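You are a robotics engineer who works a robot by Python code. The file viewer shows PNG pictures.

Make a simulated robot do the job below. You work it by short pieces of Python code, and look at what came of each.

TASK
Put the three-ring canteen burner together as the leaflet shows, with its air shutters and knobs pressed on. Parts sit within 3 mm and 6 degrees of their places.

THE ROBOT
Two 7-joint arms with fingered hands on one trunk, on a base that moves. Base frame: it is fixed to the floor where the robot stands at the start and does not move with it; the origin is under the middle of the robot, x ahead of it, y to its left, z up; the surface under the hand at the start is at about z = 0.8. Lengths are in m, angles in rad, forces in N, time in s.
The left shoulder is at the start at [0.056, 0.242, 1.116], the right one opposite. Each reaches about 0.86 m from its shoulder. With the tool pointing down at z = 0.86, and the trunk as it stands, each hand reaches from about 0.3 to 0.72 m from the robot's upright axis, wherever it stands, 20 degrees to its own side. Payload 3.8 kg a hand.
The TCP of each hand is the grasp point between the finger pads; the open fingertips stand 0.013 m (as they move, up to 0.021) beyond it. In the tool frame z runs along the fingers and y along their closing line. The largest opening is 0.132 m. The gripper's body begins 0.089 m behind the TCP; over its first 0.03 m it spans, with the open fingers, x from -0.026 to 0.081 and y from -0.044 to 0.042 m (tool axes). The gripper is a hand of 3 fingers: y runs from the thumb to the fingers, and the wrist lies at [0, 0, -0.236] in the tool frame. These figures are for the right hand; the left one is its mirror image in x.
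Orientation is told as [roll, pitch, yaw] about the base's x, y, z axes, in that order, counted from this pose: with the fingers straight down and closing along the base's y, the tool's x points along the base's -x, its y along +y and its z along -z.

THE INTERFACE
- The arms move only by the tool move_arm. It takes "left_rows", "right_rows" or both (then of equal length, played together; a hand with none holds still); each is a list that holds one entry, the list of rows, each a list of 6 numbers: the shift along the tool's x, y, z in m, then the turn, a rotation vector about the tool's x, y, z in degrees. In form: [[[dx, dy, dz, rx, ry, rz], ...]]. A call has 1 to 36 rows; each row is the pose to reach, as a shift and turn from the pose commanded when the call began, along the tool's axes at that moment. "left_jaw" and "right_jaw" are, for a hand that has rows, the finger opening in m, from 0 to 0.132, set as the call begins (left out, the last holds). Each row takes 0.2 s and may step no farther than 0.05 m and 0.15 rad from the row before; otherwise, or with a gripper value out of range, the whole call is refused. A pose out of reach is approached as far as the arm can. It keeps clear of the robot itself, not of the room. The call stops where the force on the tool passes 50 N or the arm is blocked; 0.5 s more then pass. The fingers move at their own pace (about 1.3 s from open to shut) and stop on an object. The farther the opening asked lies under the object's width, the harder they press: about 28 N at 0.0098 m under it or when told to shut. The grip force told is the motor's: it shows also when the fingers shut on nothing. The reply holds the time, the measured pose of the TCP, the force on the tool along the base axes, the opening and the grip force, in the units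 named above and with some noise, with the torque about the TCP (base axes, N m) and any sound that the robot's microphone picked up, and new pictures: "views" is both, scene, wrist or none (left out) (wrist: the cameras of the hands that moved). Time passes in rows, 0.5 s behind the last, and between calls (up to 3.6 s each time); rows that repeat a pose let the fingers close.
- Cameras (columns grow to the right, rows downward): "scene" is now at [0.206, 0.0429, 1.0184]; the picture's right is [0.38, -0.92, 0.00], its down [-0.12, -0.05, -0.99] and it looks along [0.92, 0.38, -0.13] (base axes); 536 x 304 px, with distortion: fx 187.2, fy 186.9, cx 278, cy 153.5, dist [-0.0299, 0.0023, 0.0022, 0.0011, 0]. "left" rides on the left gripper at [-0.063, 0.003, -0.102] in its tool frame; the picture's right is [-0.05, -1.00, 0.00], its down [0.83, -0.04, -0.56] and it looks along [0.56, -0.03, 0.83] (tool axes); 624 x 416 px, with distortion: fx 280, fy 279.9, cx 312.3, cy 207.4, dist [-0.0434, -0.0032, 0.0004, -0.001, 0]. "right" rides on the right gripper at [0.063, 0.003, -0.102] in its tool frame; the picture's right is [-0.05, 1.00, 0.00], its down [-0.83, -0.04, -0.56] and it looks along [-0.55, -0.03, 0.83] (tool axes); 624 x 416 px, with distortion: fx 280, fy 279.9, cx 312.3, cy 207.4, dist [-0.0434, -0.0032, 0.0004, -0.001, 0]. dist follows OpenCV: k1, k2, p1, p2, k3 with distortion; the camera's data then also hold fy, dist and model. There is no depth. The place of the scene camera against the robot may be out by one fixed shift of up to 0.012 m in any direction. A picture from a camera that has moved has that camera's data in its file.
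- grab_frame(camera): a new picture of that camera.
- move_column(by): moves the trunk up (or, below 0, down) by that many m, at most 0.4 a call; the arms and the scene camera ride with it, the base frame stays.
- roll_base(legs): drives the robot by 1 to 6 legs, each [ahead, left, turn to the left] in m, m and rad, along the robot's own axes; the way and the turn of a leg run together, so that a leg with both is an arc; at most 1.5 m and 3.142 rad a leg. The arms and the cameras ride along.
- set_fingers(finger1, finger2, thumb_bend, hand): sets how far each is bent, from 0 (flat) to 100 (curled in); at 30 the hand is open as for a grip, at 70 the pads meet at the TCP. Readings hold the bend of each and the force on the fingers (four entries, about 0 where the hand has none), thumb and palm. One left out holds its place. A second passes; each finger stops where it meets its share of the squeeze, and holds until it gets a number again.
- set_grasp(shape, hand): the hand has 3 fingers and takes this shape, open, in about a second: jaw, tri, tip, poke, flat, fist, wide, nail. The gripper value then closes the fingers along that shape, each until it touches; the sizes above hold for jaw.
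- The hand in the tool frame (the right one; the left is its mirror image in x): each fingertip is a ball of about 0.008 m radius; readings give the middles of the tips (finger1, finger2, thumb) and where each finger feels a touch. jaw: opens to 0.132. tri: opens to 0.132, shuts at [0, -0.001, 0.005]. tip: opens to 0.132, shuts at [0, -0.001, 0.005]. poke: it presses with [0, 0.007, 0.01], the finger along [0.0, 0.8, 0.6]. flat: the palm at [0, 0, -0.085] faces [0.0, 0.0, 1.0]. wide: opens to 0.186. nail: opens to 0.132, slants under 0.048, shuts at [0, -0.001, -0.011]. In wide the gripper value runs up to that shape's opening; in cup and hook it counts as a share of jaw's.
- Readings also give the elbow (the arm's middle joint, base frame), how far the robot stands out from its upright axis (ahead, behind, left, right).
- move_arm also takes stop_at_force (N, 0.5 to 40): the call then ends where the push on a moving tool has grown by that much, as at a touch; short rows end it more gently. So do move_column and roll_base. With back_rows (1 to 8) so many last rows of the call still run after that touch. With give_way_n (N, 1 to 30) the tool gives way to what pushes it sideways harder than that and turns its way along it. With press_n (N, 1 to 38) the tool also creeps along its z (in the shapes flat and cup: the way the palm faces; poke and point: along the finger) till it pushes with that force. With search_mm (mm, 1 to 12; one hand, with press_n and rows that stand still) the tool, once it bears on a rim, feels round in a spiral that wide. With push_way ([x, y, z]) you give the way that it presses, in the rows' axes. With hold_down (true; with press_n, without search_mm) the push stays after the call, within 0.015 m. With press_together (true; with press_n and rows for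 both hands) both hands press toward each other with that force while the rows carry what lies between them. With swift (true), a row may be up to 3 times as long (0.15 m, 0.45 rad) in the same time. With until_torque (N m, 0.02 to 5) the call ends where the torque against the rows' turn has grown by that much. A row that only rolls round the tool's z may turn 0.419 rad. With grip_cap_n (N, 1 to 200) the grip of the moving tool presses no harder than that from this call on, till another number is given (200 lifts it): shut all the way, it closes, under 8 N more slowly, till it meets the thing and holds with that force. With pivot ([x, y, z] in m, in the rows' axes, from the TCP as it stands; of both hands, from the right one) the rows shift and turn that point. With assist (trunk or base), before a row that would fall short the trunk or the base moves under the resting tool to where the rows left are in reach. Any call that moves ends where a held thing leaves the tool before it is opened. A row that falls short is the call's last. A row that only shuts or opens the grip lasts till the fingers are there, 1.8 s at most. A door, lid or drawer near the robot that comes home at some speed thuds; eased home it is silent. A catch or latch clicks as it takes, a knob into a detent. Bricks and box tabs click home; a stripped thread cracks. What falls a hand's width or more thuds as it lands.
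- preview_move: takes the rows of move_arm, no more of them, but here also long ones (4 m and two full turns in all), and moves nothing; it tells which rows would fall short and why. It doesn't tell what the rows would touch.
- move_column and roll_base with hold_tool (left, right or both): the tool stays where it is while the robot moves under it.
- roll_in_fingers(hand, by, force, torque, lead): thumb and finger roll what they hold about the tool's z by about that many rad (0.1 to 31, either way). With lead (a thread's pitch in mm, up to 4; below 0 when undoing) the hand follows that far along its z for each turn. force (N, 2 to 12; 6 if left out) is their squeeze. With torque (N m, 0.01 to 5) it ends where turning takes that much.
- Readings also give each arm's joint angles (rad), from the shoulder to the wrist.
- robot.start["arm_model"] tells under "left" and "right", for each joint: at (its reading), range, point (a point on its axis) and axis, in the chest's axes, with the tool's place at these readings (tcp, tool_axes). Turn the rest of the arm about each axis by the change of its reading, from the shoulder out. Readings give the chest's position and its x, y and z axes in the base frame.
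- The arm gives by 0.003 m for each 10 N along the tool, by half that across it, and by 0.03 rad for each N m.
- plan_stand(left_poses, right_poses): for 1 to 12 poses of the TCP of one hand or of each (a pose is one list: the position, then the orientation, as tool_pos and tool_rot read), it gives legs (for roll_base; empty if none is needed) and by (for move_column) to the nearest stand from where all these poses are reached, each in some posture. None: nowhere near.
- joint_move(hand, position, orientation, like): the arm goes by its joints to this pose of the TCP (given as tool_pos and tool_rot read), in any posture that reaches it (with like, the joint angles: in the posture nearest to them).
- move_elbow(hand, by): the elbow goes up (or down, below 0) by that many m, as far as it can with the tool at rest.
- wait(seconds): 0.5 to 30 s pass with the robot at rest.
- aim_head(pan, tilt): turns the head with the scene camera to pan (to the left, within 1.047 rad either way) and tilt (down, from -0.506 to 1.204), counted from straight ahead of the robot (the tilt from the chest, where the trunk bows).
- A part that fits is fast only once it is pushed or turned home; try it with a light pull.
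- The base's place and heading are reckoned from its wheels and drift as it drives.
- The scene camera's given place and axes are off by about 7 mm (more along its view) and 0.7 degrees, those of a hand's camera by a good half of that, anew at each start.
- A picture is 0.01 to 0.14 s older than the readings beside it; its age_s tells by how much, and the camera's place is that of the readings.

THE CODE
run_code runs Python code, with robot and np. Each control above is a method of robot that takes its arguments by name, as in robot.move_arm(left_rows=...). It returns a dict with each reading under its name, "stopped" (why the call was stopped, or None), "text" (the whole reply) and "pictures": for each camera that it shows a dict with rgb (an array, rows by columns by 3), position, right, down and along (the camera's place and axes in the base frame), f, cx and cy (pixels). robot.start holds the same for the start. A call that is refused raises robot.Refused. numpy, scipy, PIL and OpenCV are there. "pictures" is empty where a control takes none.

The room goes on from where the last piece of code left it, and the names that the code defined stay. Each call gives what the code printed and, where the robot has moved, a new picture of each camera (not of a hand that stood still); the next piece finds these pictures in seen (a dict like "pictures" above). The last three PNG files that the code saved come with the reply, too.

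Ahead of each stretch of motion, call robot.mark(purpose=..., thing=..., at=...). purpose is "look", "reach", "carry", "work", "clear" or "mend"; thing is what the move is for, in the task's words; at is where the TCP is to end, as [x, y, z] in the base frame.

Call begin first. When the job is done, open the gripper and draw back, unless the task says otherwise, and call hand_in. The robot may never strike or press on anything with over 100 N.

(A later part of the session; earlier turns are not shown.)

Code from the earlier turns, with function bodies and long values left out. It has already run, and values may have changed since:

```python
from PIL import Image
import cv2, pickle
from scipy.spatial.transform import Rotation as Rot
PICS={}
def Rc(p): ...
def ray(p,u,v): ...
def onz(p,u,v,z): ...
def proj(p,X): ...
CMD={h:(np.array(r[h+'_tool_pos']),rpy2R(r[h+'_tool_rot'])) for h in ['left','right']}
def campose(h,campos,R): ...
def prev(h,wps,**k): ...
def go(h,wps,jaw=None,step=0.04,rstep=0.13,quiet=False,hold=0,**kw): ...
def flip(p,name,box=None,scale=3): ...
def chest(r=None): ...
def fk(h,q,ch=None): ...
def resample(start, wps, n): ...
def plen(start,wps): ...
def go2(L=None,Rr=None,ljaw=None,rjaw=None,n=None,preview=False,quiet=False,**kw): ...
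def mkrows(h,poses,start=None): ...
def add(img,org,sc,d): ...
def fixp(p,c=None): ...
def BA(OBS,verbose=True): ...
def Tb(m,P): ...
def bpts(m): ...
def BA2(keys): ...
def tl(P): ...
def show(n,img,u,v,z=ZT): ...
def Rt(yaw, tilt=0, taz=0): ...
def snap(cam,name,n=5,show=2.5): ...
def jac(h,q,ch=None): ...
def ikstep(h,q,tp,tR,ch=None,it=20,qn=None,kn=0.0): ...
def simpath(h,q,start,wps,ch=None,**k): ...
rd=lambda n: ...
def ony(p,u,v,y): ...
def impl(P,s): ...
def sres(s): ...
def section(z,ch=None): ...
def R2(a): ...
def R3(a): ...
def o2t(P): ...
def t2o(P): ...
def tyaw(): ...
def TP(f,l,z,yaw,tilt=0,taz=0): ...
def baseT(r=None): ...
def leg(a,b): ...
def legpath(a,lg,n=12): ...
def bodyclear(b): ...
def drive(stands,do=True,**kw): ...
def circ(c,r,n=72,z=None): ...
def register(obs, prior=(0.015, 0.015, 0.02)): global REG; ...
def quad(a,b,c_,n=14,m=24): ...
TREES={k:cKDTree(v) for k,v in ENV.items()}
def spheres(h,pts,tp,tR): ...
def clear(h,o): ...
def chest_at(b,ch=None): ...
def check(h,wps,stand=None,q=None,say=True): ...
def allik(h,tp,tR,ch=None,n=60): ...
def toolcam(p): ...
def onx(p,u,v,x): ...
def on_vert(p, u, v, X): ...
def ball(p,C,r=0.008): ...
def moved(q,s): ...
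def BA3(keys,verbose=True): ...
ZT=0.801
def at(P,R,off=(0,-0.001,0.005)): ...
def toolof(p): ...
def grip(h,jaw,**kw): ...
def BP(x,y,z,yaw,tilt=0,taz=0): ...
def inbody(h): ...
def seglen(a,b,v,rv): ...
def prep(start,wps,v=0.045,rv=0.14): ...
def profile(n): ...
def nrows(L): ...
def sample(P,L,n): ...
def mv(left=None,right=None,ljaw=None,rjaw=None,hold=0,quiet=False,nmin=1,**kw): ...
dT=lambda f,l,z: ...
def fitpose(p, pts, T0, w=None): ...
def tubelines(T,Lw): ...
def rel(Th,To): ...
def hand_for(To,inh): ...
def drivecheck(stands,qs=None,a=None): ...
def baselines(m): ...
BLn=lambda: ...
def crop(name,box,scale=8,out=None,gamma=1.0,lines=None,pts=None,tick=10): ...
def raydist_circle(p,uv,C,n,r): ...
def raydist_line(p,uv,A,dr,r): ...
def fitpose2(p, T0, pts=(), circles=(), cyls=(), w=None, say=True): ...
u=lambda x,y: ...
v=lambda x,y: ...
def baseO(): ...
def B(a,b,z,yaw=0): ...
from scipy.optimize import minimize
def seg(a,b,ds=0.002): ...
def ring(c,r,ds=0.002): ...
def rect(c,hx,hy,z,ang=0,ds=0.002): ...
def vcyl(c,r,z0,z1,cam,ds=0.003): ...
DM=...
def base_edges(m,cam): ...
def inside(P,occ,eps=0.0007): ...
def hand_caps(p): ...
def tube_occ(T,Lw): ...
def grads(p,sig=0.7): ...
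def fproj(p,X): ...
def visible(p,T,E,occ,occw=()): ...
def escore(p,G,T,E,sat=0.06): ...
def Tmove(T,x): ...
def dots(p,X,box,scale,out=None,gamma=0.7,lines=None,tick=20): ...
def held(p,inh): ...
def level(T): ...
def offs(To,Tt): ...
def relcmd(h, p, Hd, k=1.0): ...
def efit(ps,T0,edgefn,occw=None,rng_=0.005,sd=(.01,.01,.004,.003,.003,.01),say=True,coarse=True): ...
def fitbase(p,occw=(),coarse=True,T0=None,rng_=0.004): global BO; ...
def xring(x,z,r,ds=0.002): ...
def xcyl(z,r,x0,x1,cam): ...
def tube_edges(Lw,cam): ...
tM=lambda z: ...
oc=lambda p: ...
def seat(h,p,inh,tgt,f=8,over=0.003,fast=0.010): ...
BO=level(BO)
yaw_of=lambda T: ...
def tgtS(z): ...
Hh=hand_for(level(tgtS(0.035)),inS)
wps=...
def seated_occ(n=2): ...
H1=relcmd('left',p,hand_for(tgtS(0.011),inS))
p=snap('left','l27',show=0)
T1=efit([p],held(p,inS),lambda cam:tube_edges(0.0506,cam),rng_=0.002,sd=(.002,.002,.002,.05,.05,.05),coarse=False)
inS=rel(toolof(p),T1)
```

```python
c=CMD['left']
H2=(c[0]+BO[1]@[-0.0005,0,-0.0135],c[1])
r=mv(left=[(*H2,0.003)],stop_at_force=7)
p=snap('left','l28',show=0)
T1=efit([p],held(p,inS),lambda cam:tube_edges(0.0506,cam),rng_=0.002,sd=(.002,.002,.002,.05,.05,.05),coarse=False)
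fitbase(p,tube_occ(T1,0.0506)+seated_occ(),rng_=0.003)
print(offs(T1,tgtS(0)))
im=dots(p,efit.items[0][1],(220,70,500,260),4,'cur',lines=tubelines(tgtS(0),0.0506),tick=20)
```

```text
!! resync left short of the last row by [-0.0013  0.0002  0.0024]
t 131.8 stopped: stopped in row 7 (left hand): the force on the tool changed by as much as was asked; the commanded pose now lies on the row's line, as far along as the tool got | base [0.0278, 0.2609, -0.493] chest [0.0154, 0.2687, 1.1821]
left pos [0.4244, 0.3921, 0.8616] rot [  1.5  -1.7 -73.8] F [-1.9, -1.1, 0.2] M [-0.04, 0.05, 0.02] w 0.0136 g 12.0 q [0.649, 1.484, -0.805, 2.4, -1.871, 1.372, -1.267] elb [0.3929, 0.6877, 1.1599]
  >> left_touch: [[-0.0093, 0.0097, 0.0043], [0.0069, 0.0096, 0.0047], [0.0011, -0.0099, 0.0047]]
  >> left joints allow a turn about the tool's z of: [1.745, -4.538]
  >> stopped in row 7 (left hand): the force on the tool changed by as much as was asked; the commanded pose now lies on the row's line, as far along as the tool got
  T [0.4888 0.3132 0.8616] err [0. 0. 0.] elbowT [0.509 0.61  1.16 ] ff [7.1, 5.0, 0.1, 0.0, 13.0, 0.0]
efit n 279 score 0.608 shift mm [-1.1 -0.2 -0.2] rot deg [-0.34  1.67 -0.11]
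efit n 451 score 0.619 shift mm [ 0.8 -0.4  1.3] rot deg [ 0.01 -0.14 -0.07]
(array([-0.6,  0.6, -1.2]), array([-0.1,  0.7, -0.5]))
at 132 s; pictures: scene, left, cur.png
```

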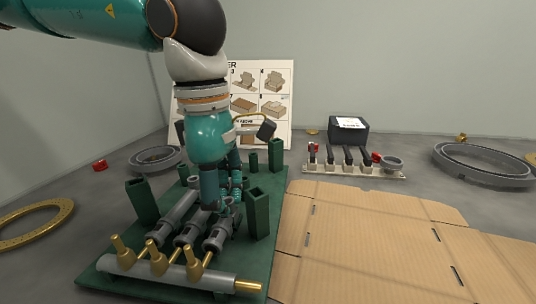

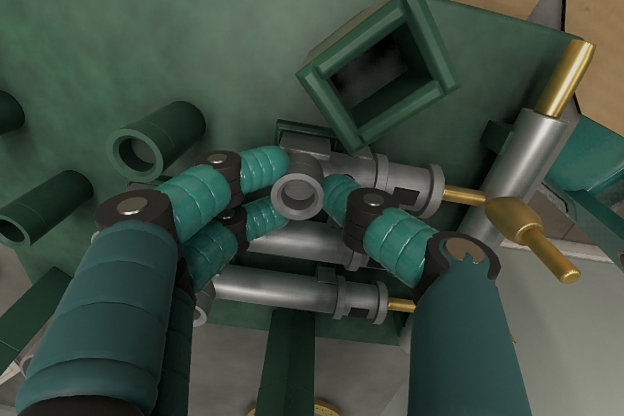

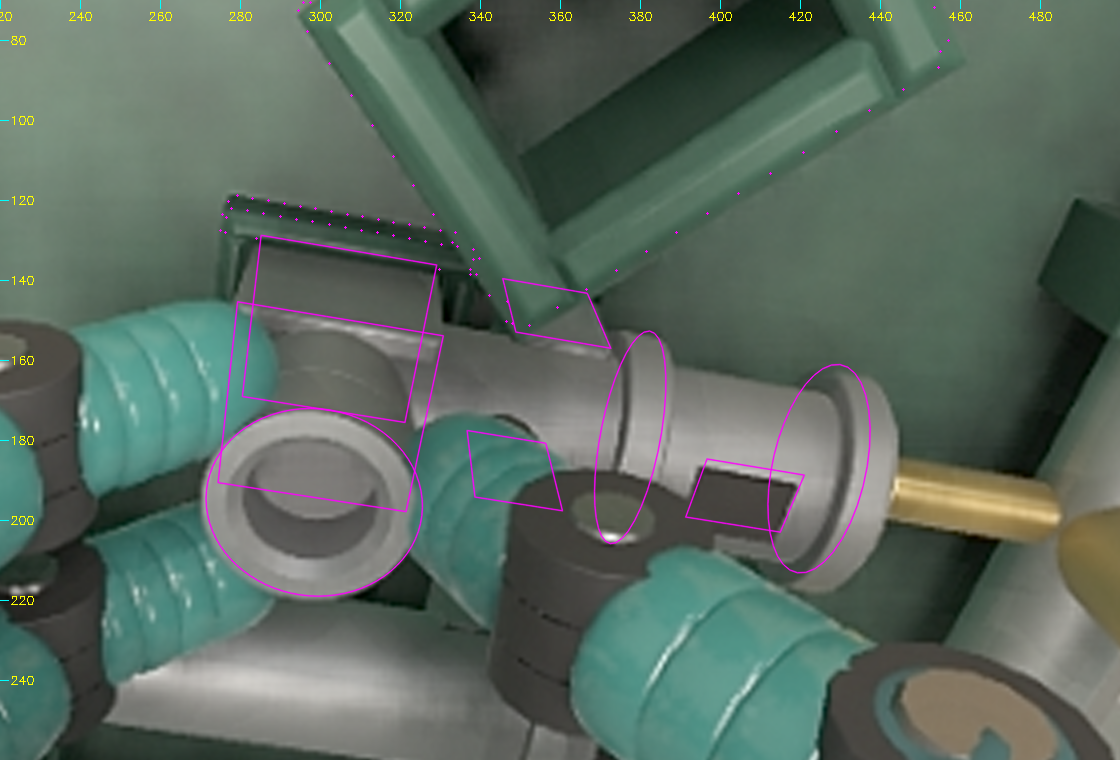

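```python
def seenby(PT_,maxd=0.45):
    out=[]
    for k,p_ in PICS.items():
        X=t2o(PT_);c=(X-p_['position'])@Rc(p_)
        if c[2]<0.03 or np.hypot(c[0],c[1])>1.6*c[2]: continue
        uv=proj(p_,X)[0];H_,W_=p_['rgb'].shape[:2]
        if 5<uv[0]<W_-5 and 5<uv[1]<H_-5 and c[2]<maxd: out.append((round(float(c[2]),3),k,uv.round(0)))
    return sorted(out,key=lambda a:a[0])
def sheet(PT_,out,ks=None,size=0.03,px=240,maxd=0.45,nmax=15,gamma=0.7,cols=5):
    L=seenby(PT_,maxd if ks is None else 5);L=[l for l in L if ks is None or l[1] in ks][:nmax];ims=[]
    for d_,k,uv in L:
        p_=PICS[k];hw=size*p_['f']/d_;M=np.array([[px/2/hw,0,px/2-uv[0]*px/2/hw],[0,px/2/hw,px/2-uv[1]*px/2/hw]])
        im=cv2.warpAffine((255*(p_['rgb']/255.)**gamma).astype(np.uint8),M,(px,px),flags=cv2.INTER_CUBIC)
        cv2.putText(im,'%s %.2f %d,%d'%(k,d_,*uv),(3,14),cv2.FONT_HERSHEY_SIMPLEX,0.45,(255,255,0),1);ims.append(im)
    while len(ims)%cols: ims.append(np.zeros((px,px,3),np.uint8))
    Image.fromarray(np.vstack([np.hstack(ims[i:i+cols]) for i in range(0,len(ims),cols)])).save(out+'.png')
sheet([0.753,0.465,0.815],'sh1');sheet([0.745,0.27,0.815],'sh2');sheet([0.975,-0.38,0.815],'sh3')
print(list(PICS))
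```

```text
['start_scene', 'start_left', 'start_right', 'h_r', 'h_c', 'h_l', 'r0', 'lf1', 'lf2', 'l0', 'l1', 'r1', 'l2', 'r2', 'h_d', 'l3', 'l4', 'r3', 'l5', 'r4', 's1', 'l6', 'l7', 'l8', 'l9', 'l9b', 'l10', 'l11', 'l12', 'l13', 'l14', 'r5', 'l15', 'r6', 'r7', 'r7b', 'r8', 'r9', 'r10', 'r11', 'r12', 'r13', 'r14', 'r15', 'r16', 'r17', 'l16', 's2', 'l17', 'r18', 'l18', 's3', 'l19', 'l20', 's4', 'r19', 'r20', 'r21', 's5', 'l21', 's6', 'l22', 's7', 'l23', 'l24', 'l25', 'l26', 'l27', 'l28']
at 132 s; pictures: sh1.png, sh2.png, sh3.png
```

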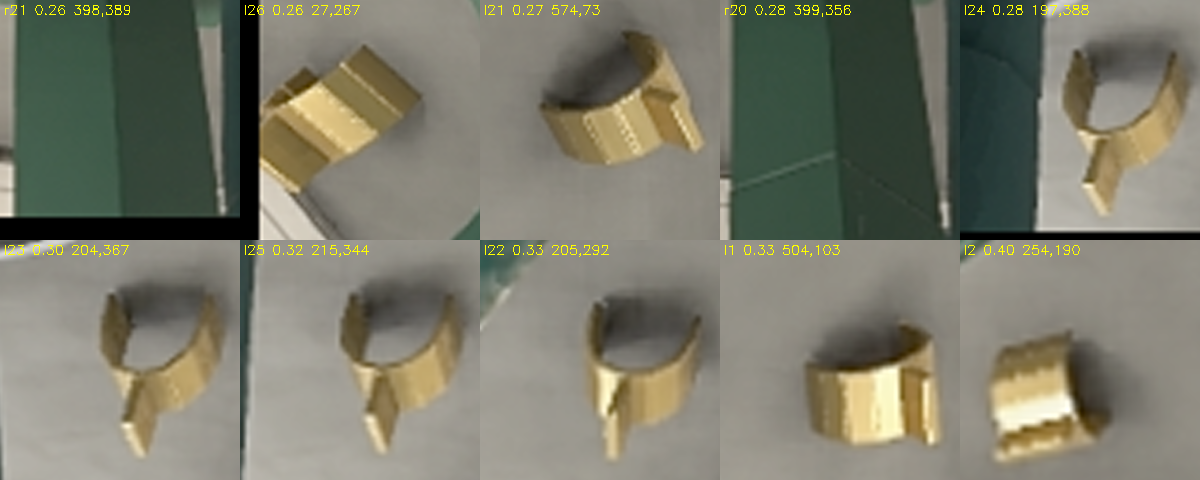

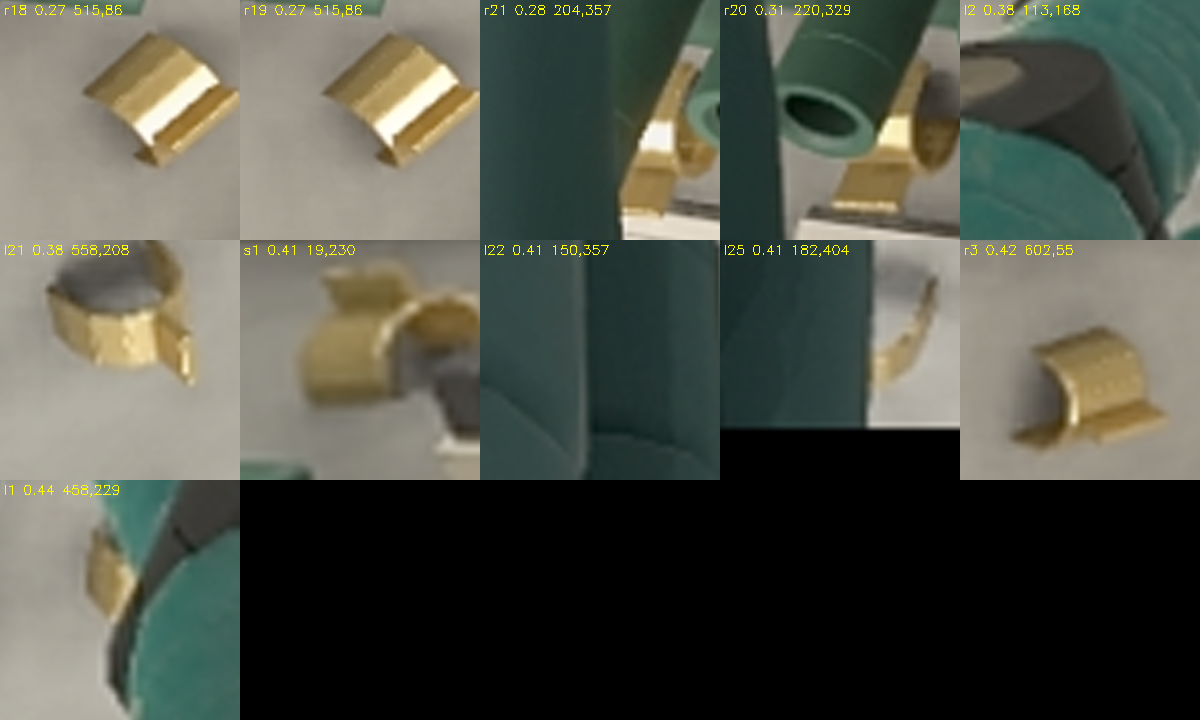

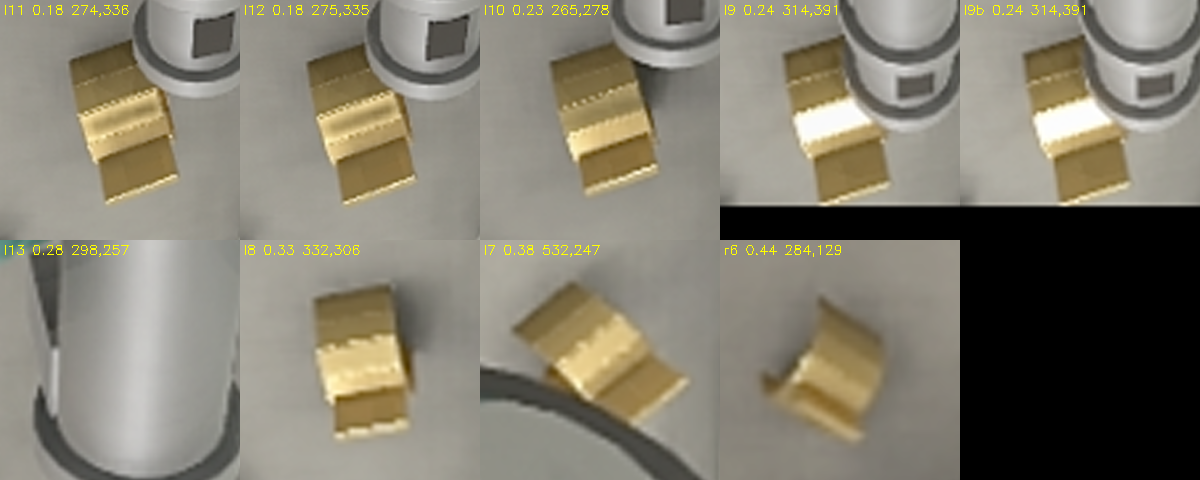

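```python
SH=dict(Ro=0.0135,t=0.0015,phi=2.0,L=0.02,hf=0.011,Lf=0.018,tf=0.003)
def boxq(c,hx,hy,hz,R=np.eye(3)):
    V=np.array([[a,b,d] for a in(-1,1) for b in(-1,1) for d in(-1,1)])*[hx,hy,hz]@R.T+c
    return V
def shut_hulls(m):
    # frame: origin on the clip's axis, x along it, z up. list of convex vertex sets
    n=10;A=np.linspace(-m['phi'],m['phi'],n+1);out=[]
    for a,b in zip(A[:-1],A[1:]):
        out.append(np.array([[x,r*np.sin(t),r*np.cos(t)] for x in(-m['L']/2,m['L']/2) for r in(m['Ro'],m['Ro']-m['t']) for t in(a,b)]))
    out.append(boxq([0,0,m['Ro']+m['hf']/2-0.0005],m['Lf']/2,m['tf']/2,m['hf']/2+0.0005))
    return out
def render(p,hulls,T,box,ss=4,sh=(0,0)):
    x0,y0,x1,y1=box;im=np.zeros(((y1-y0)*ss,(x1-x0)*ss),np.uint8)
    V=np.vstack(hulls)@T[1].T+T[0];U=((fproj(p,V)+sh-[x0,y0]+0.5)*ss-0.5)*16;k=0
    for h_ in hulls:
        u=U[k:k+len(h_)];k+=len(h_);cv2.fillConvexPoly(im,cv2.convexHull(np.round(u).astype(np.int32)),255,shift=4)
    return cv2.resize(im,(x1-x0,y1-y0),interpolation=cv2.INTER_AREA).astype(float)/255
def brass(p):
    a=p['rgb'].astype(float);y=(a[...,0]-a[...,2])/(a[...,0]+a[...,2]+20)
    return np.maximum(np.clip((y-0.08)/0.14,0,1),np.clip((a.min(2)-205)/25,0,1)*(a[...,0]>235))
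def boxaround(p,X,size):
    c=(X-p['position'])@Rc(p);uv=fproj(p,X[None])[0];hw=size*p['f']/c[2];H_,W_=p['rgb'].shape[:2]
    return (int(max(0,uv[0]-hw)),int(max(0,uv[1]-hw)),int(min(W_,uv[0]+hw)),int(min(H_,uv[1]+hw)))
def shutT(x,m): return (t2o([x[0],x[1],ZT-m['Ro']*np.cos(m['phi'])]),R3(x[2]+np.radians(tyaw())))
sets={'s1':(['l21','l24','l23','l25','l22','l1','l2'],[0.753,0.465]),'s2':(['r18','r3','l21'],[0.745,0.27]),'s3':(['l8','r6'],[0.975,-0.38])}
data={}
for k,(ks,c0) in sets.items():
    data[k]=[]
    for n_ in ks:
        p_=PICS[n_];b=boxaround(p_,t2o([*c0,0.815]),0.036);M=brass(p_)[b[1]:b[3],b[0]:b[2]];data[k].append((p_,b,M))
def cen(M): 
    yy,xx=np.mgrid[:M.shape[0],:M.shape[1]];return np.array([(xx*M).sum(),(yy*M).sum()])/max(M.sum(),1e-6)
def cost_set(k,x,m,ret=False):
    hs=shut_hulls(m);T=shutT(x,m);c=0;S=[]
    for p_,b,M in data[k]:
        R0_=render(p_,hs,T,b);d=cen(M)-cen(R0_);R1=render(p_,hs,T,b,sh=d);c+=((R1-M)**2).sum()/M.sum()+0.002*(d**2).sum();S.append((R1,d))
    return S if ret else c
X={}
for k,(ks,c0) in sets.items():
    best=min((minimize(lambda y:cost_set(k,[c0[0]+y[0]*.003,c0[1]+y[1]*.003,a+y[2]*.2],SH),np.zeros(3),method='Nelder-Mead',options=dict(initial_simplex=np.vstack([np.zeros(3),np.eye(3)]),maxfev=120)),a) if False else (lambda s:(s.fun,[c0[0]+s.x[0]*.003,c0[1]+s.x[1]*.003,a+s.x[2]*.2]))(minimize(lambda y:cost_set(k,[c0[0]+y[0]*.003,c0[1]+y[1]*.003,a+y[2]*.2],SH),np.zeros(3),method='Nelder-Mead',options=dict(initial_simplex=np.vstack([np.zeros(3),np.eye(3)]),maxfev=120))) for a in (0,0.8,1.6,2.4))
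    X[k]=np.array(best[1]);print(k,best[0],X[k][:2].round(4),np.degrees(X[k][2]).round(1))
keys=['Ro','phi','L','hf','Lf','tf'];scl=np.array([.001,.1,.001,.001,.001,.0005])
for it in range(2):
    base=np.array([SH[q] for q in keys])
    s=minimize(lambda y:sum(cost_set(k,X[k],{**SH,**dict(zip(keys,base+y*scl))}) for k in sets),np.zeros(6),method='Nelder-Mead',options=dict(initial_simplex=np.vstack([np.zeros(6),np.eye(6)]),maxfev=300))
    SH.update(dict(zip(keys,base+s.x*scl)));print(s.fun,{q:round(float(v),4) for q,v in SH.items()})
    for k in sets:
        s=minimize(lambda y:cost_set(k,X[k]+y*[.002,.002,.1],SH),np.zeros(3),method='Nelder-Mead',options=dict(initial_simplex=np.vstack([np.zeros(3),np.eye(3)]),maxfev=120));X[k]=X[k]+s.x*[.002,.002,.1];print(k,s.fun,X[k][:2].round(4),np.degrees(X[k][2]).round(1))
ims=[]
for k in sets:
    for (p_,b,M),(R1,d) in zip(data[k],cost_set(k,X[k],SH,True)):
        im=cv2.resize(p_['rgb'][b[1]:b[3],b[0]:b[2]],(300,300),interpolation=cv2.INTER_CUBIC).copy();Rr_=cv2.resize(R1,(300,300),interpolation=cv2.INTER_CUBIC)>0.5
        cs,_=cv2.findContours(Rr_.astype(np.uint8),cv2.RETR_LIST,cv2.CHAIN_APPROX_NONE);cv2.drawContours(im,cs,-1,(255,0,255),1);cv2.putText(im,str(d.round(1)),(3,14),0,0.45,(255,255,0));ims.append(im)
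Image.fromarray(np.vstack([np.hstack(ims[i:i+4]) for i in range(0,12,4)])).save('shfit.png');XS=X
```

```text
s1 1.0093391510243128 [0.7638 0.4626] 115.2
s2 0.3634897676286774 [0.7527 0.2808] 98.9
s3 0.153925679649542 [ 0.9765 -0.3841] 18.7
1.0859467809791095 {'Ro': 0.0143, 't': 0.0015, 'phi': 2.0109, 'L': 0.0216, 'hf': 0.0116, 'Lf': 0.0173, 'tf': 0.0025}
s1 0.7312801607111541 [0.7645 0.4619] 114.4
s2 0.2584762619712096 [0.7529 0.2804] 99.8
s3 0.07886705420644949 [ 0.9768 -0.3853] 17.3
1.0458945111713178 {'Ro': 0.0143, 't': 0.0015, 'phi': 1.9926, 'L': 0.0217, 'hf': 0.0116, 'Lf': 0.0184, 'tf': 0.0025}
s1 0.7163938500124216 [0.7642 0.4617] 114.4
s2 0.2498342568337592 [0.7532 0.2804] 99.6
s3 0.0719720175949878 [ 0.9767 -0.3852] 17.2
at 132 s; pictures: shfit.png
```

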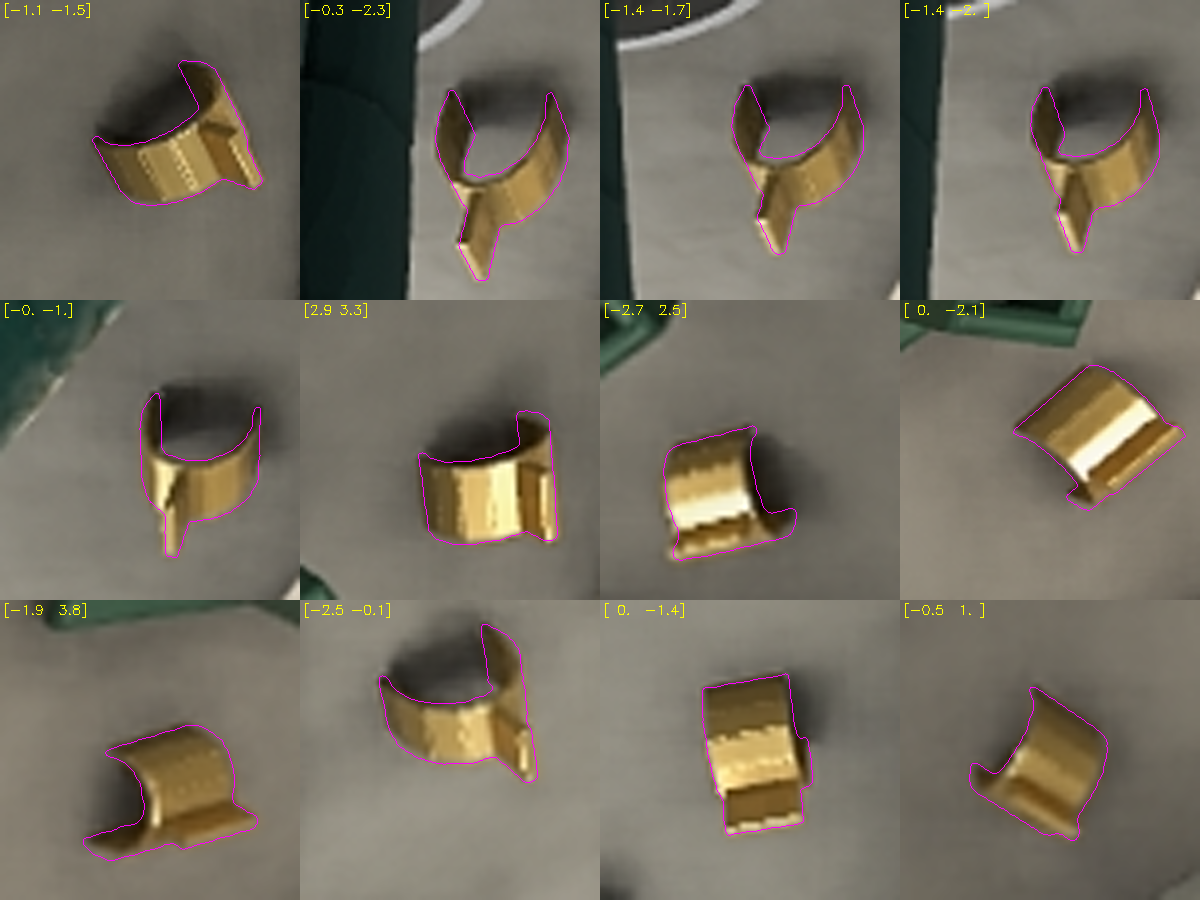

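```python
print({k:(np.min(T.data,0).round(3),np.max(T.data,0).round(3)) for k,T in TREES.items()})
D=TREES['mleaf'].data;m_=(abs(D[:,1]-0.46)<0.008);print(D[m_][np.argsort(D[m_][:,2])][::max(1,m_.sum()//12)].round(3))
for k,yw in (('s1',114.4),('s1',-65.6),('s2',99.6),('s2',-80.4)):
    x=XS[k];print(k,yw)
    q_=check('left',[TP(0.489,0.313,0.96,-84),TP(0.62,0.4,0.96,(yw-84)/2),TP(x[0]-0.01,x[1],0.93,yw),TP(x[0],x[1],0.833,yw)])
```

```text
{'leaflet': (array([ 0.362, -0.665,  0.81 ]), array([ 0.515, -0.236,  1.07 ])), 'mleaf': (array([0.799, 0.228, 0.81 ]), array([0.97 , 0.658, 1.075])), 'labelbox': (array([ 0.84 , -0.02 ,  0.882]), array([0.93 , 0.1  , 0.882])), 'leaf3': (array([ 0.8 , -1.3 ,  0.81]), array([ 0.96 , -0.88 ,  1.075]))}
[[0.807 0.461 0.81 ]
 [0.815 0.461 0.824]
 [0.823 0.461 0.838]
 [0.831 0.461 0.852]
 [0.839 0.462 0.866]
 [0.847 0.462 0.88 ]
 [0.855 0.462 0.894]
 [0.863 0.463 0.908]
 [0.872 0.463 0.922]
 [0.88  0.463 0.936]
 [0.888 0.464 0.949]
 [0.896 0.464 0.963]
 [0.904 0.464 0.977]
 [0.912 0.465 0.991]
 [0.92  0.465 1.005]
 [0.928 0.465 1.019]
 [0.936 0.466 1.033]
 [0.944 0.466 1.047]
 [0.945 0.452 1.047]
 [0.953 0.453 1.061]
 [0.953 0.466 1.061]
 [0.961 0.453 1.075]
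 [0.961 0.467 1.075]]
s1 114.4
left err max 0.0000/0.000 end 0.0000 q [ 0.7   1.47 -0.84  1.26 -1.52  1.26  1.04] elbowT [0.515 0.602 1.158] {'mleaf': (0.031, 'tips')}
s1 -65.6
left err max 0.0000/0.000 end 0.0000 q [ 0.67  1.45 -0.79  1.26 -1.55  1.28 -2.1 ] elbowT [0.514 0.603 1.153] {'mleaf': (0.031, 'tips')}
s2 99.6
left err max 0.0000/0.000 end 0.0000 q [ 0.97  1.12 -0.86  1.22 -1.76  1.44  1.09] elbowT [0.551 0.497 1.112] {'mleaf': (0.047, 'tips')}
s2 -80.4
left err max 0.0000/0.000 end 0.0000 q [ 0.96  1.12 -0.84  1.22 -1.78  1.45 -2.06] elbowT [0.551 0.497 1.11 ] {'mleaf': (0.047, 'tips')}
at 132 s; pictures: none, as the robot has not moved
```

```python
c=CMD['left']
robot.mark(purpose='clear',thing='short tube',at=list(map(float,c[0]+[0,0,0.03])))
r=mv(left=[(c[0],c[1])],ljaw=0.028,hold=1,quiet=True,grip_cap_n=200);print(r['left_width'],r['left_finger forces'])
x=XS['s1'];Hh=TP(x[0],x[1],0.858,-65.6)
robot.mark(purpose='reach',thing='air shutter',at=list(map(float,TP(x[0],x[1],0.833,0)[0])))
r=mv(left=[(c[0]+[0,0,0.02],c[1],0.015),(c[0]+[0,0,0.075],c[1]),TP(0.62,0.385,0.955,-75),TP(x[0]-0.008,x[1],0.945,-65.6),(Hh[0]+[0,0,0.015],Hh[1],0.03),(*Hh,0.008)])
p=snap('left','l29',show=2)
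```

```text
0.0281 [0.1, 0.1, 0.0, 0.0, 3.1, 0.0]
t 137.1 stopped: None | base [0.0279, 0.2609, -0.493] chest [0.0158, 0.2688, 1.1822]
left pos [0.6716, 0.587, 0.8588] rot [  0.3  -0.2 -55.6] F [-1.0, -0.2, 0.2] M [0.03, 0.02, -0.01] w 0.0264 g 0.2 q [0.665, 1.484, -0.733, 1.285, -1.546, 1.335, -2.094] elb [0.3948, 0.6861, 1.1638]
  >> left joints allow a turn about the tool's z of: [0.873, -5.061]
  T [0.7662 0.462  0.8588] err [0.0019 0.0007 0.0008] elbowT [0.511 0.608 1.164] ff [0.0, 0.1, 0.0, 0.0, 0.0, 0.1]
at 137 s; pictures: scene, left, l29.png
```

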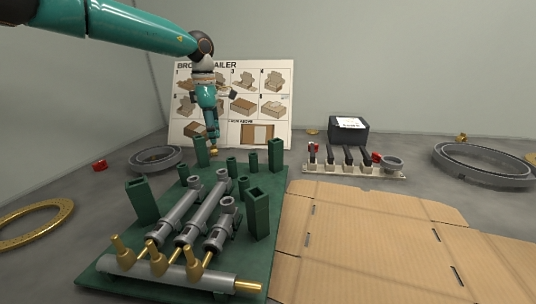

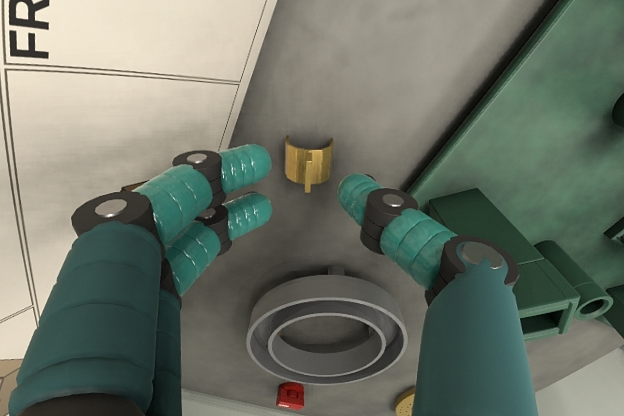

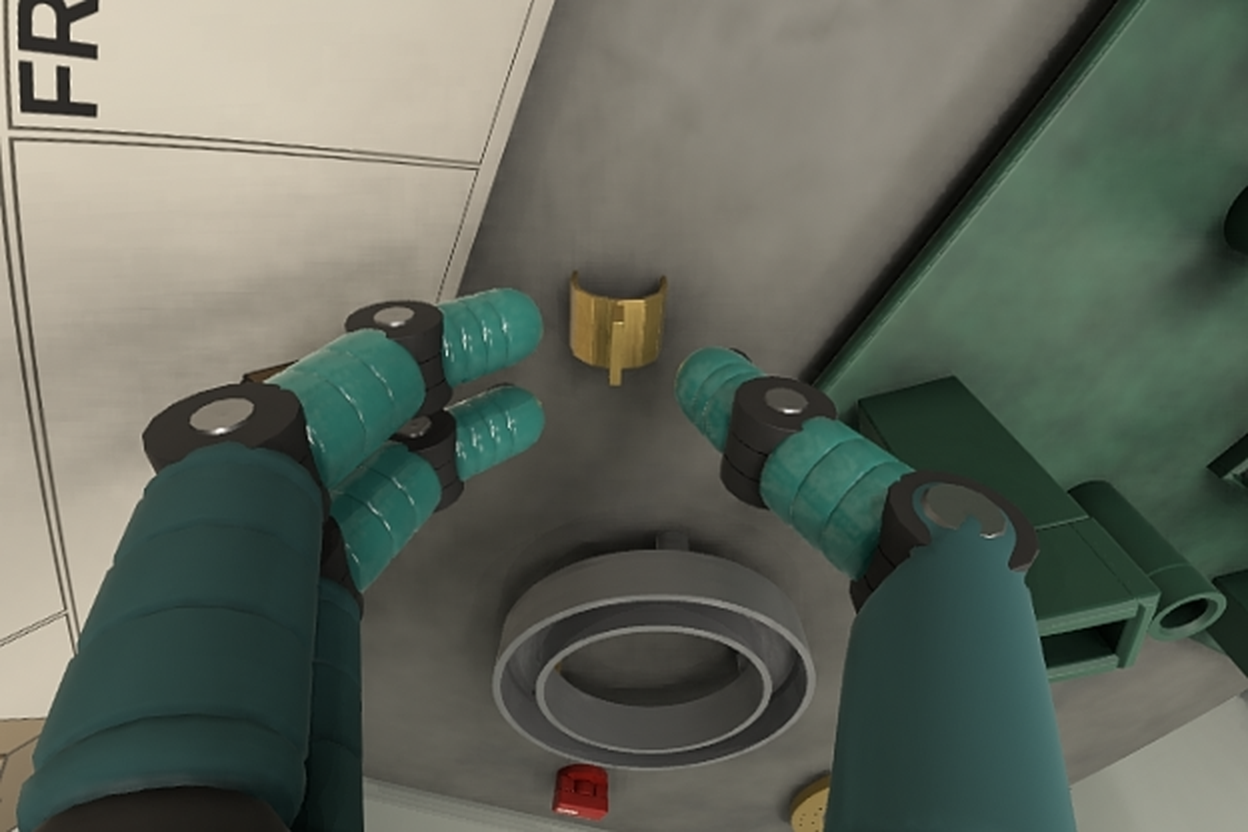

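```python
def shut_edges(m,cam):
    Ro,Ri,ph,L=m['Ro'],m['Ro']-m['t'],m['phi'],m['L']/2;E=[];a=np.linspace(-ph,ph,40);top=Ro+m['hf']
    arc=lambda x,r:np.c_[np.full(40,x),r*np.sin(a),r*np.cos(a),np.zeros(40),np.cos(a),-np.sin(a)]
    s=1 if cam[0]>0 else -1
    E+=[arc(s*L,Ri),arc(-s*L,Ro)[abs(a)<1.2]]
    e=xcyl(0,Ro,-L,L,cam);e=np.vstack([e,e]);E.append(e[np.abs(np.arctan2(e[:,1],e[:,2]))<ph])
    e,C=rect(np.zeros(2),m['Lf']/2,m['tf']/2,top,0,0.001);E.append(e)
    for y in(-1,1): E.append(seg([s*m['Lf']/2,y*m['tf']/2,Ro],[s*m['Lf']/2,y*m['tf']/2,top],0.001))
    return np.vstack(E),[('box',np.zeros(2),0,m['Lf']/2-0.0003,m['tf']/2-0.0003,Ro,top-0.0003)]
def shutlines(T,m=None):
    m=m or SH;Ro,Ri,ph,L=m['Ro'],m['Ro']-m['t'],m['phi'],m['L']/2;a=np.linspace(-ph,ph,40);top=Ro+m['hf'];f=lambda P:np.array(P)@T[1].T+T[0]
    LL=[f(np.c_[np.full(40,x),r*np.sin(a),r*np.cos(a)]) for x in(-L,L) for r in(Ro,)]
    LL+=[f([[-L,Ro*np.sin(t),Ro*np.cos(t)],[L,Ro*np.sin(t),Ro*np.cos(t)]]) for t in(-ph,ph)]
    a_,b_=m['Lf']/2,m['tf']/2;LL.append(f([[a_,b_,top],[-a_,b_,top],[-a_,-b_,top],[a_,-b_,top],[a_,b_,top]]))
    LL+=[f([[x,b_,top],[x,b_,Ro],[x,-b_,Ro],[x,-b_,top]]) for x in(-a_,a_)]
    return LL
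def mfit(p,T0,hulls,mask,size,sd=(.01,.01,.001,.002,.002,.3),ign=None,say=True):
    b=boxaround(p,T0[0],size);M=mask[b[1]:b[3],b[0]:b[2]];W=1 if ign is None else 1-ign[b[1]:b[3],b[0]:b[2]];sd=np.array(sd);sc=np.minimum(sd,[.001]*3+[.03]*3)
    f=lambda x:(W*(render(p,hulls,Tmove(T0,x),b)-M)**2).sum()+0.5*((x/sd)**2).sum()
    x=np.zeros(6)
    for k in (2,0.7,0.4):
        s=minimize(lambda y:f(x+y*sc),np.zeros(6),method='Nelder-Mead',options=dict(initial_simplex=np.vstack([np.zeros(6),np.eye(6)*k]),xatol=0.03,fatol=0.02,maxfev=500));x=x+s.x*sc
    if say:print('mfit res %.1f of %.0f'%(s.fun,(W*M).sum()),'shift',(x[:3]*1000).round(1),'rot',np.degrees(x[3:]).round(1))
    return Tmove(T0,x)
p=PICS['l29'];T0=shutT(XS['s1'],SH)
Th=mfit(p,T0,shut_hulls(SH),brass(p),0.035)
print(o2t(Th[0]),yaw_of(Th),rel(toolof(p),Th)[0])
Th2=efit([p],Th,lambda cam:shut_edges(SH,cam),sd=(.003,.003,.001,.002,.002,.05),coarse=False)
im=crop('l29',(270,120,350,200),12,'cur',lines=shutlines(Th2),tick=10)
```

```text
mfit res 37.1 of 1844 shift [ 5.8 -1.3 -1.3] rot [0.1 0.1 0.1]
[0.7630398  0.46752421 0.80556035] 114.50136014561485 [ 0.00681965 -0.00200307  0.05345803]
efit n 154 score 0.586 shift mm [ 0.7  0.3 -1.6] rot deg [-0.01  0.01 -0.1 ]
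at 137 s; pictures: cur.png
```

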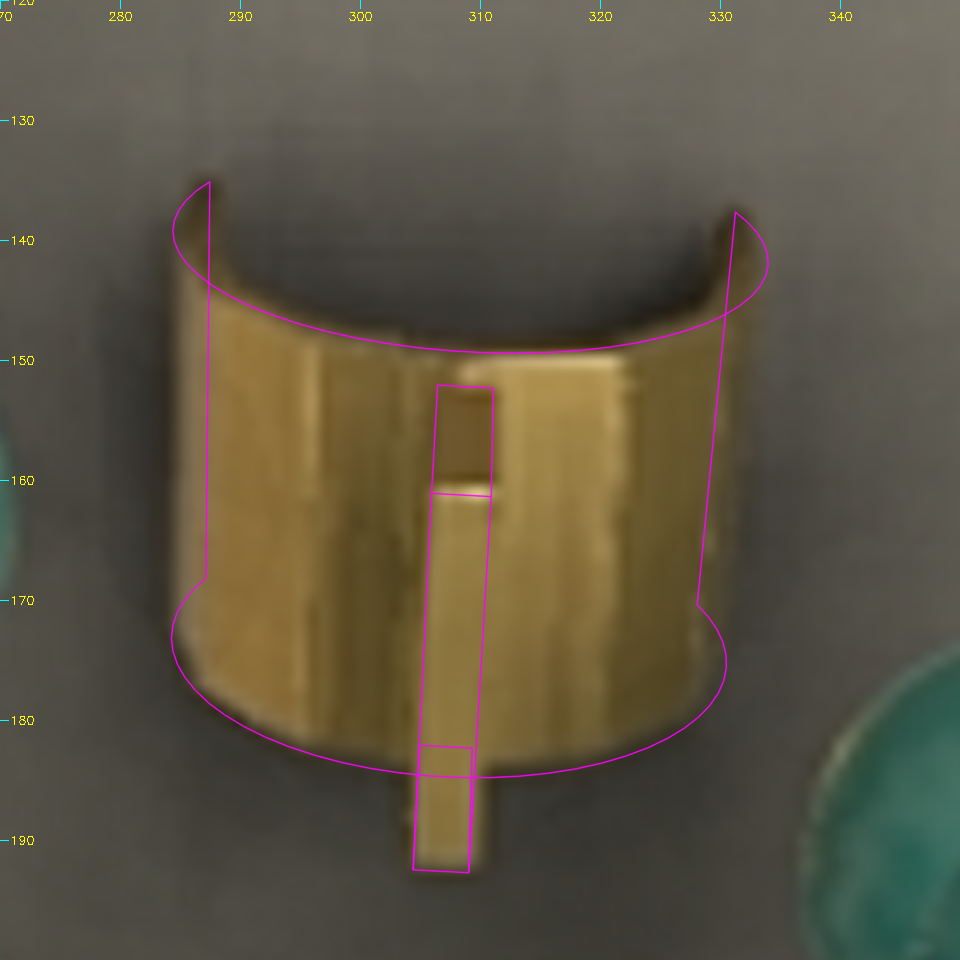

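```python
A=onz(p,287.5,135,ZT);Bq=onz(p,331.3,137.3,ZT);print('leg span',np.linalg.norm(A-Bq))
midp=(A+Bq)/2;ax_=Th[1][:,0]*np.sign(Th[1][:,0]@toolof(p)[1][:,0]);nrm=np.cross([0,0,1],ax_)
def onplane(p,u,v,P0,n): d=ray(p,u,v);return p['position']+d*((P0-p['position'])@n)/(d@n)
top=onplane(p,310,149.3,midp,ax_);print('top of clip z',top[2]-ZT)
fb=onz(p,308.7,152.3,top[2]);ft=onplane(p,308.6,161,fb,ax_);fe=onz(p,307,192,ft[2]);ce=onz(p,309,184,top[2])
for n_,P_ in (('top',top),('finbase',fb),('fintop',ft),('finend',fe),('clipend',ce)): print(n_,round((P_-midp)@ax_,4),round((P_-midp)@nrm,4),round(P_[2]-ZT,4))
print('fin thick',np.linalg.norm(onz(p,306.1,161,ft[2])-onz(p,311.1,161.3,ft[2])))
print('width',np.linalg.norm(onz(p,284.2,140,ZT+0.006)-onz(p,333.6,142,ZT+0.006)))
cen_=(ft+fe)/2;print(o2t(cen_),toolof(p)[1].T@(cen_-toolof(p)[0]))
```

```text
leg span 0.025600951514777103
top of clip z 0.020060764658232477
top -0.0 0.0005 0.0201
finbase 0.0017 -0.0001 0.0201
fintop 0.0017 0.0 0.031
finend 0.0195 0.0 0.031
clipend 0.0207 0.001 0.0201
fin thick 0.0024740187660565044
width 0.02803753584522651
[0.76301342 0.46681752 0.83203308] [ 0.00607764 -0.00218848  0.02698689]
at 137 s; pictures: none, as the robot has not moved
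```

```python
SH.update(Ro=0.014,L=0.021,hf=0.011,Lf=0.018,tf=0.0025,phi=2.01,t=0.002)
Th=(np.array([cen_[0],cen_[1],ZT+0.006]),level(Th)[1])
Rg=Rt(yaw_of(Th)-180+tyaw())
G=at(Th[0]+[0,0,0.0215],Rg,(0,-0.0005,0.005));H=relcmd('left',p,G)
r=mv(left=[(H[0]+[0,0,0.012],H[1],0.008),(*H,0.005)],ljaw=0.016)
p=snap('left','l30',show=0)
T1=efit([p],Th,lambda cam:shut_edges(SH,cam),sd=(.003,.003,.001,.002,.002,.05),rng_=0.003)
print(rel(toolof(p),T1)[0])
im=crop('l30',(240,130,370,240),8,'cur',lines=shutlines(T1),tick=10)
```

```text
t 138.5 stopped: None | base [0.0279, 0.2609, -0.493] chest [0.0157, 0.2687, 1.1822]
left pos [0.6667, 0.5905, 0.8345] rot [ -0.2   0.  -55.5] F [0.4, -0.4, 0.3] M [0.0, -0.01, -0.01] w 0.0145 g 0.0 q [0.635, 1.456, -0.745, 1.265, -1.553, 1.293, -2.107] elb [0.3944, 0.6819, 1.1509]
  >> left joints allow a turn about the tool's z of: [0.873, -5.061]
  T [0.762  0.4663 0.8345] err [0.0016 0.0001 0.0021] elbowT [0.51  0.604 1.151] ff [0.0, 0.0, 0.1, 0.0, 0.0, 0.0]
efit n 96 score 0.659 shift mm [ 0.9  0.  -0.5] rot deg [-0.    0.   -0.42]
[1.65498741e-03 1.77076604e-05 2.71623824e-02]
at 139 s; pictures: scene, left, cur.png
```

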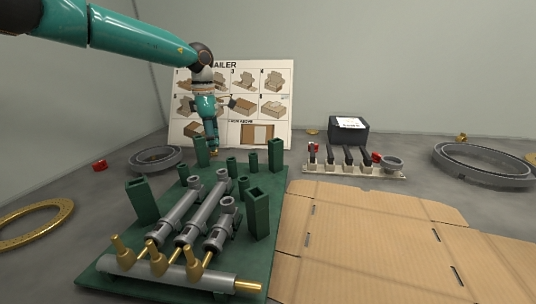

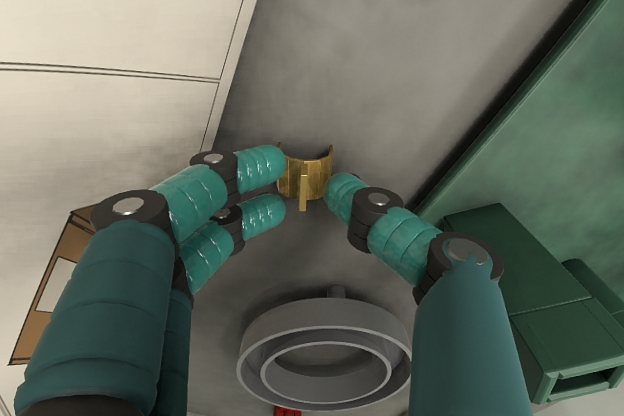

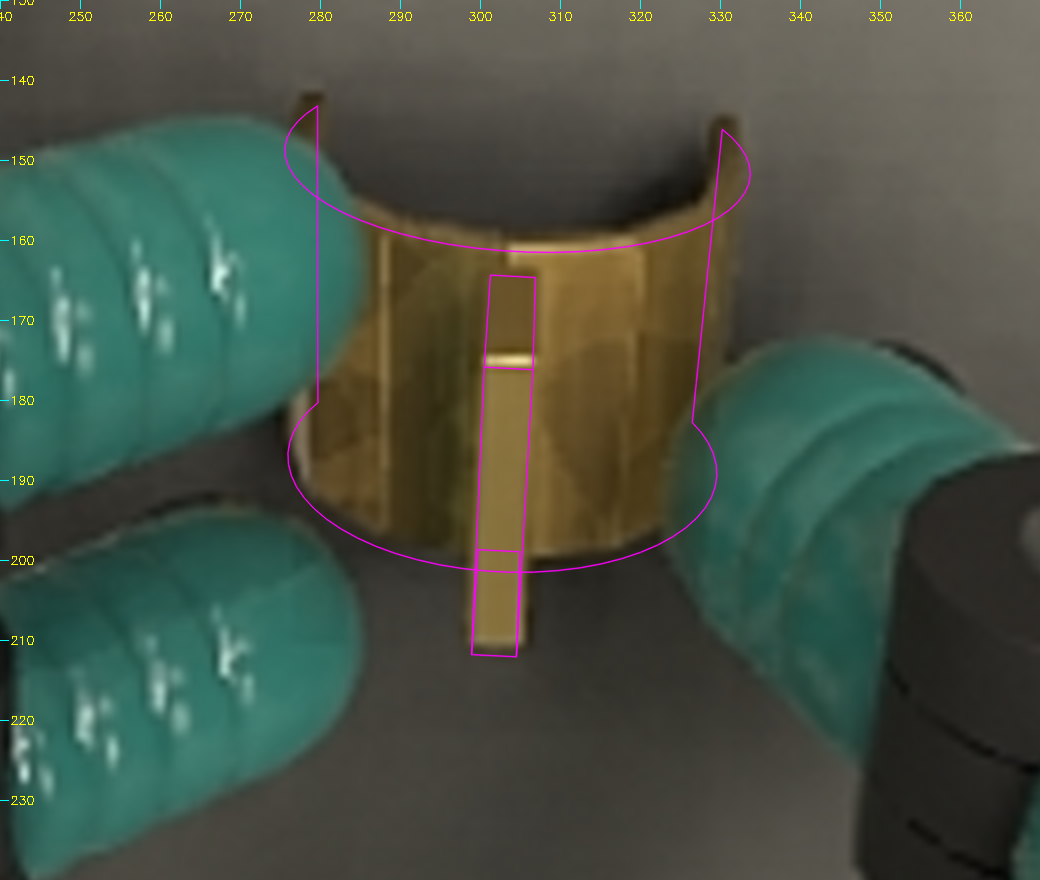

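```python
r=grip('left',0.0,grip_cap_n=14)
c=CMD['left']
def tgtH(b,z,yaw=0): return B(-0.134,b,0.019+z,yaw)
robot.mark(purpose='carry',thing='air shutter',at=list(map(float,tgtH(-0.044,0.0265)[0])))
r=mv(left=[(c[0]+[0,0,0.01],c[1],0.01),(c[0]+[0,0,0.04],c[1],0.03)])
p=snap('left','l31',show=0)
inH=rel(toolof(PICS['l30']),T1)
T1=efit([p],held(p,inH),lambda cam:shut_edges(SH,cam),sd=(.002,.002,.002,.1,.05,.1),rng_=0.003)
inH=rel(toolof(p),T1);print(inH[0],np.degrees(Rot.from_matrix(inH[1]).as_rotvec()))
im=crop('l31',(240,130,370,240),8,'cur',lines=shutlines(T1),tick=10)
```

```text
t 139.6 stopped: None | base [0.0279, 0.261, -0.493] chest [0.0157, 0.2688, 1.1822]
left pos [0.6675, 0.592, 0.8339] rot [ -0.1   0.  -55.5] F [1.9, 1.2, 2.4] M [0.02, -0.03, 0.01] w 0.0002 g 8.0 q [0.635, 1.457, -0.744, 1.267, -1.555, 1.293, -2.105] elb [0.3939, 0.6833, 1.1527]
  >> left_mean force: [0.02, 0.2, 0.73]
  >> left_touch: [[-0.0094, 0.0047, 0.0113], [0.0078, 0.0057, 0.0116], [0.0004, -0.0004, 0.0047]]
  >> right_mean force: [0.23, -0.24, 0.18]
  >> left joints allow a turn about the tool's z of: [0.873, -5.061]
  tips [[-0.0119, 0.008, 0.0054], [0.0125, 0.0079, 0.0055], [0.0002, -0.0085, 0.0047]] ff [3.7, 3.8, 0.0, 0.1, 6.1, 0.1] bend [70.0, 70.0, 70.0]
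t 140.7 stopped: None | base [0.0279, 0.2609, -0.493] chest [0.0158, 0.2688, 1.1822]
left pos [0.6671, 0.5882, 0.8745] rot [ -0.2   0.  -55.5] F [-0.3, 0.5, -0.8] M [0.0, -0.04, 0.02] w 0.0002 g 14.0 q [0.665, 1.515, -0.721, 1.311, -1.522, 1.358, -2.089] elb [0.3938, 0.6902, 1.1701]
  >> left_touch: [[-0.0095, 0.0026, 0.0069], [0.0091, 0.0034, 0.0069], [-0.0005, -0.0021, 0.0067]]
  >> left joints allow a turn about the tool's z of: [0.873, -5.061]
  T [0.762  0.464  0.8745] err [ 0.002  -0.0022  0.0021] elbowT [0.511 0.612 1.17 ] ff [7.6, 7.7, 0.1, 0.1, 14.3, 0.0]
efit n 19 score 0.482 shift mm [-0.7  2.3 -0.1] rot deg [ 1.61 -0.18 -2.92]
[ 0.00097473 -0.00230496  0.02729846] [-178.42948796   -5.04579678    0.39595133]
at 141 s; pictures: scene, left, cur.png
```

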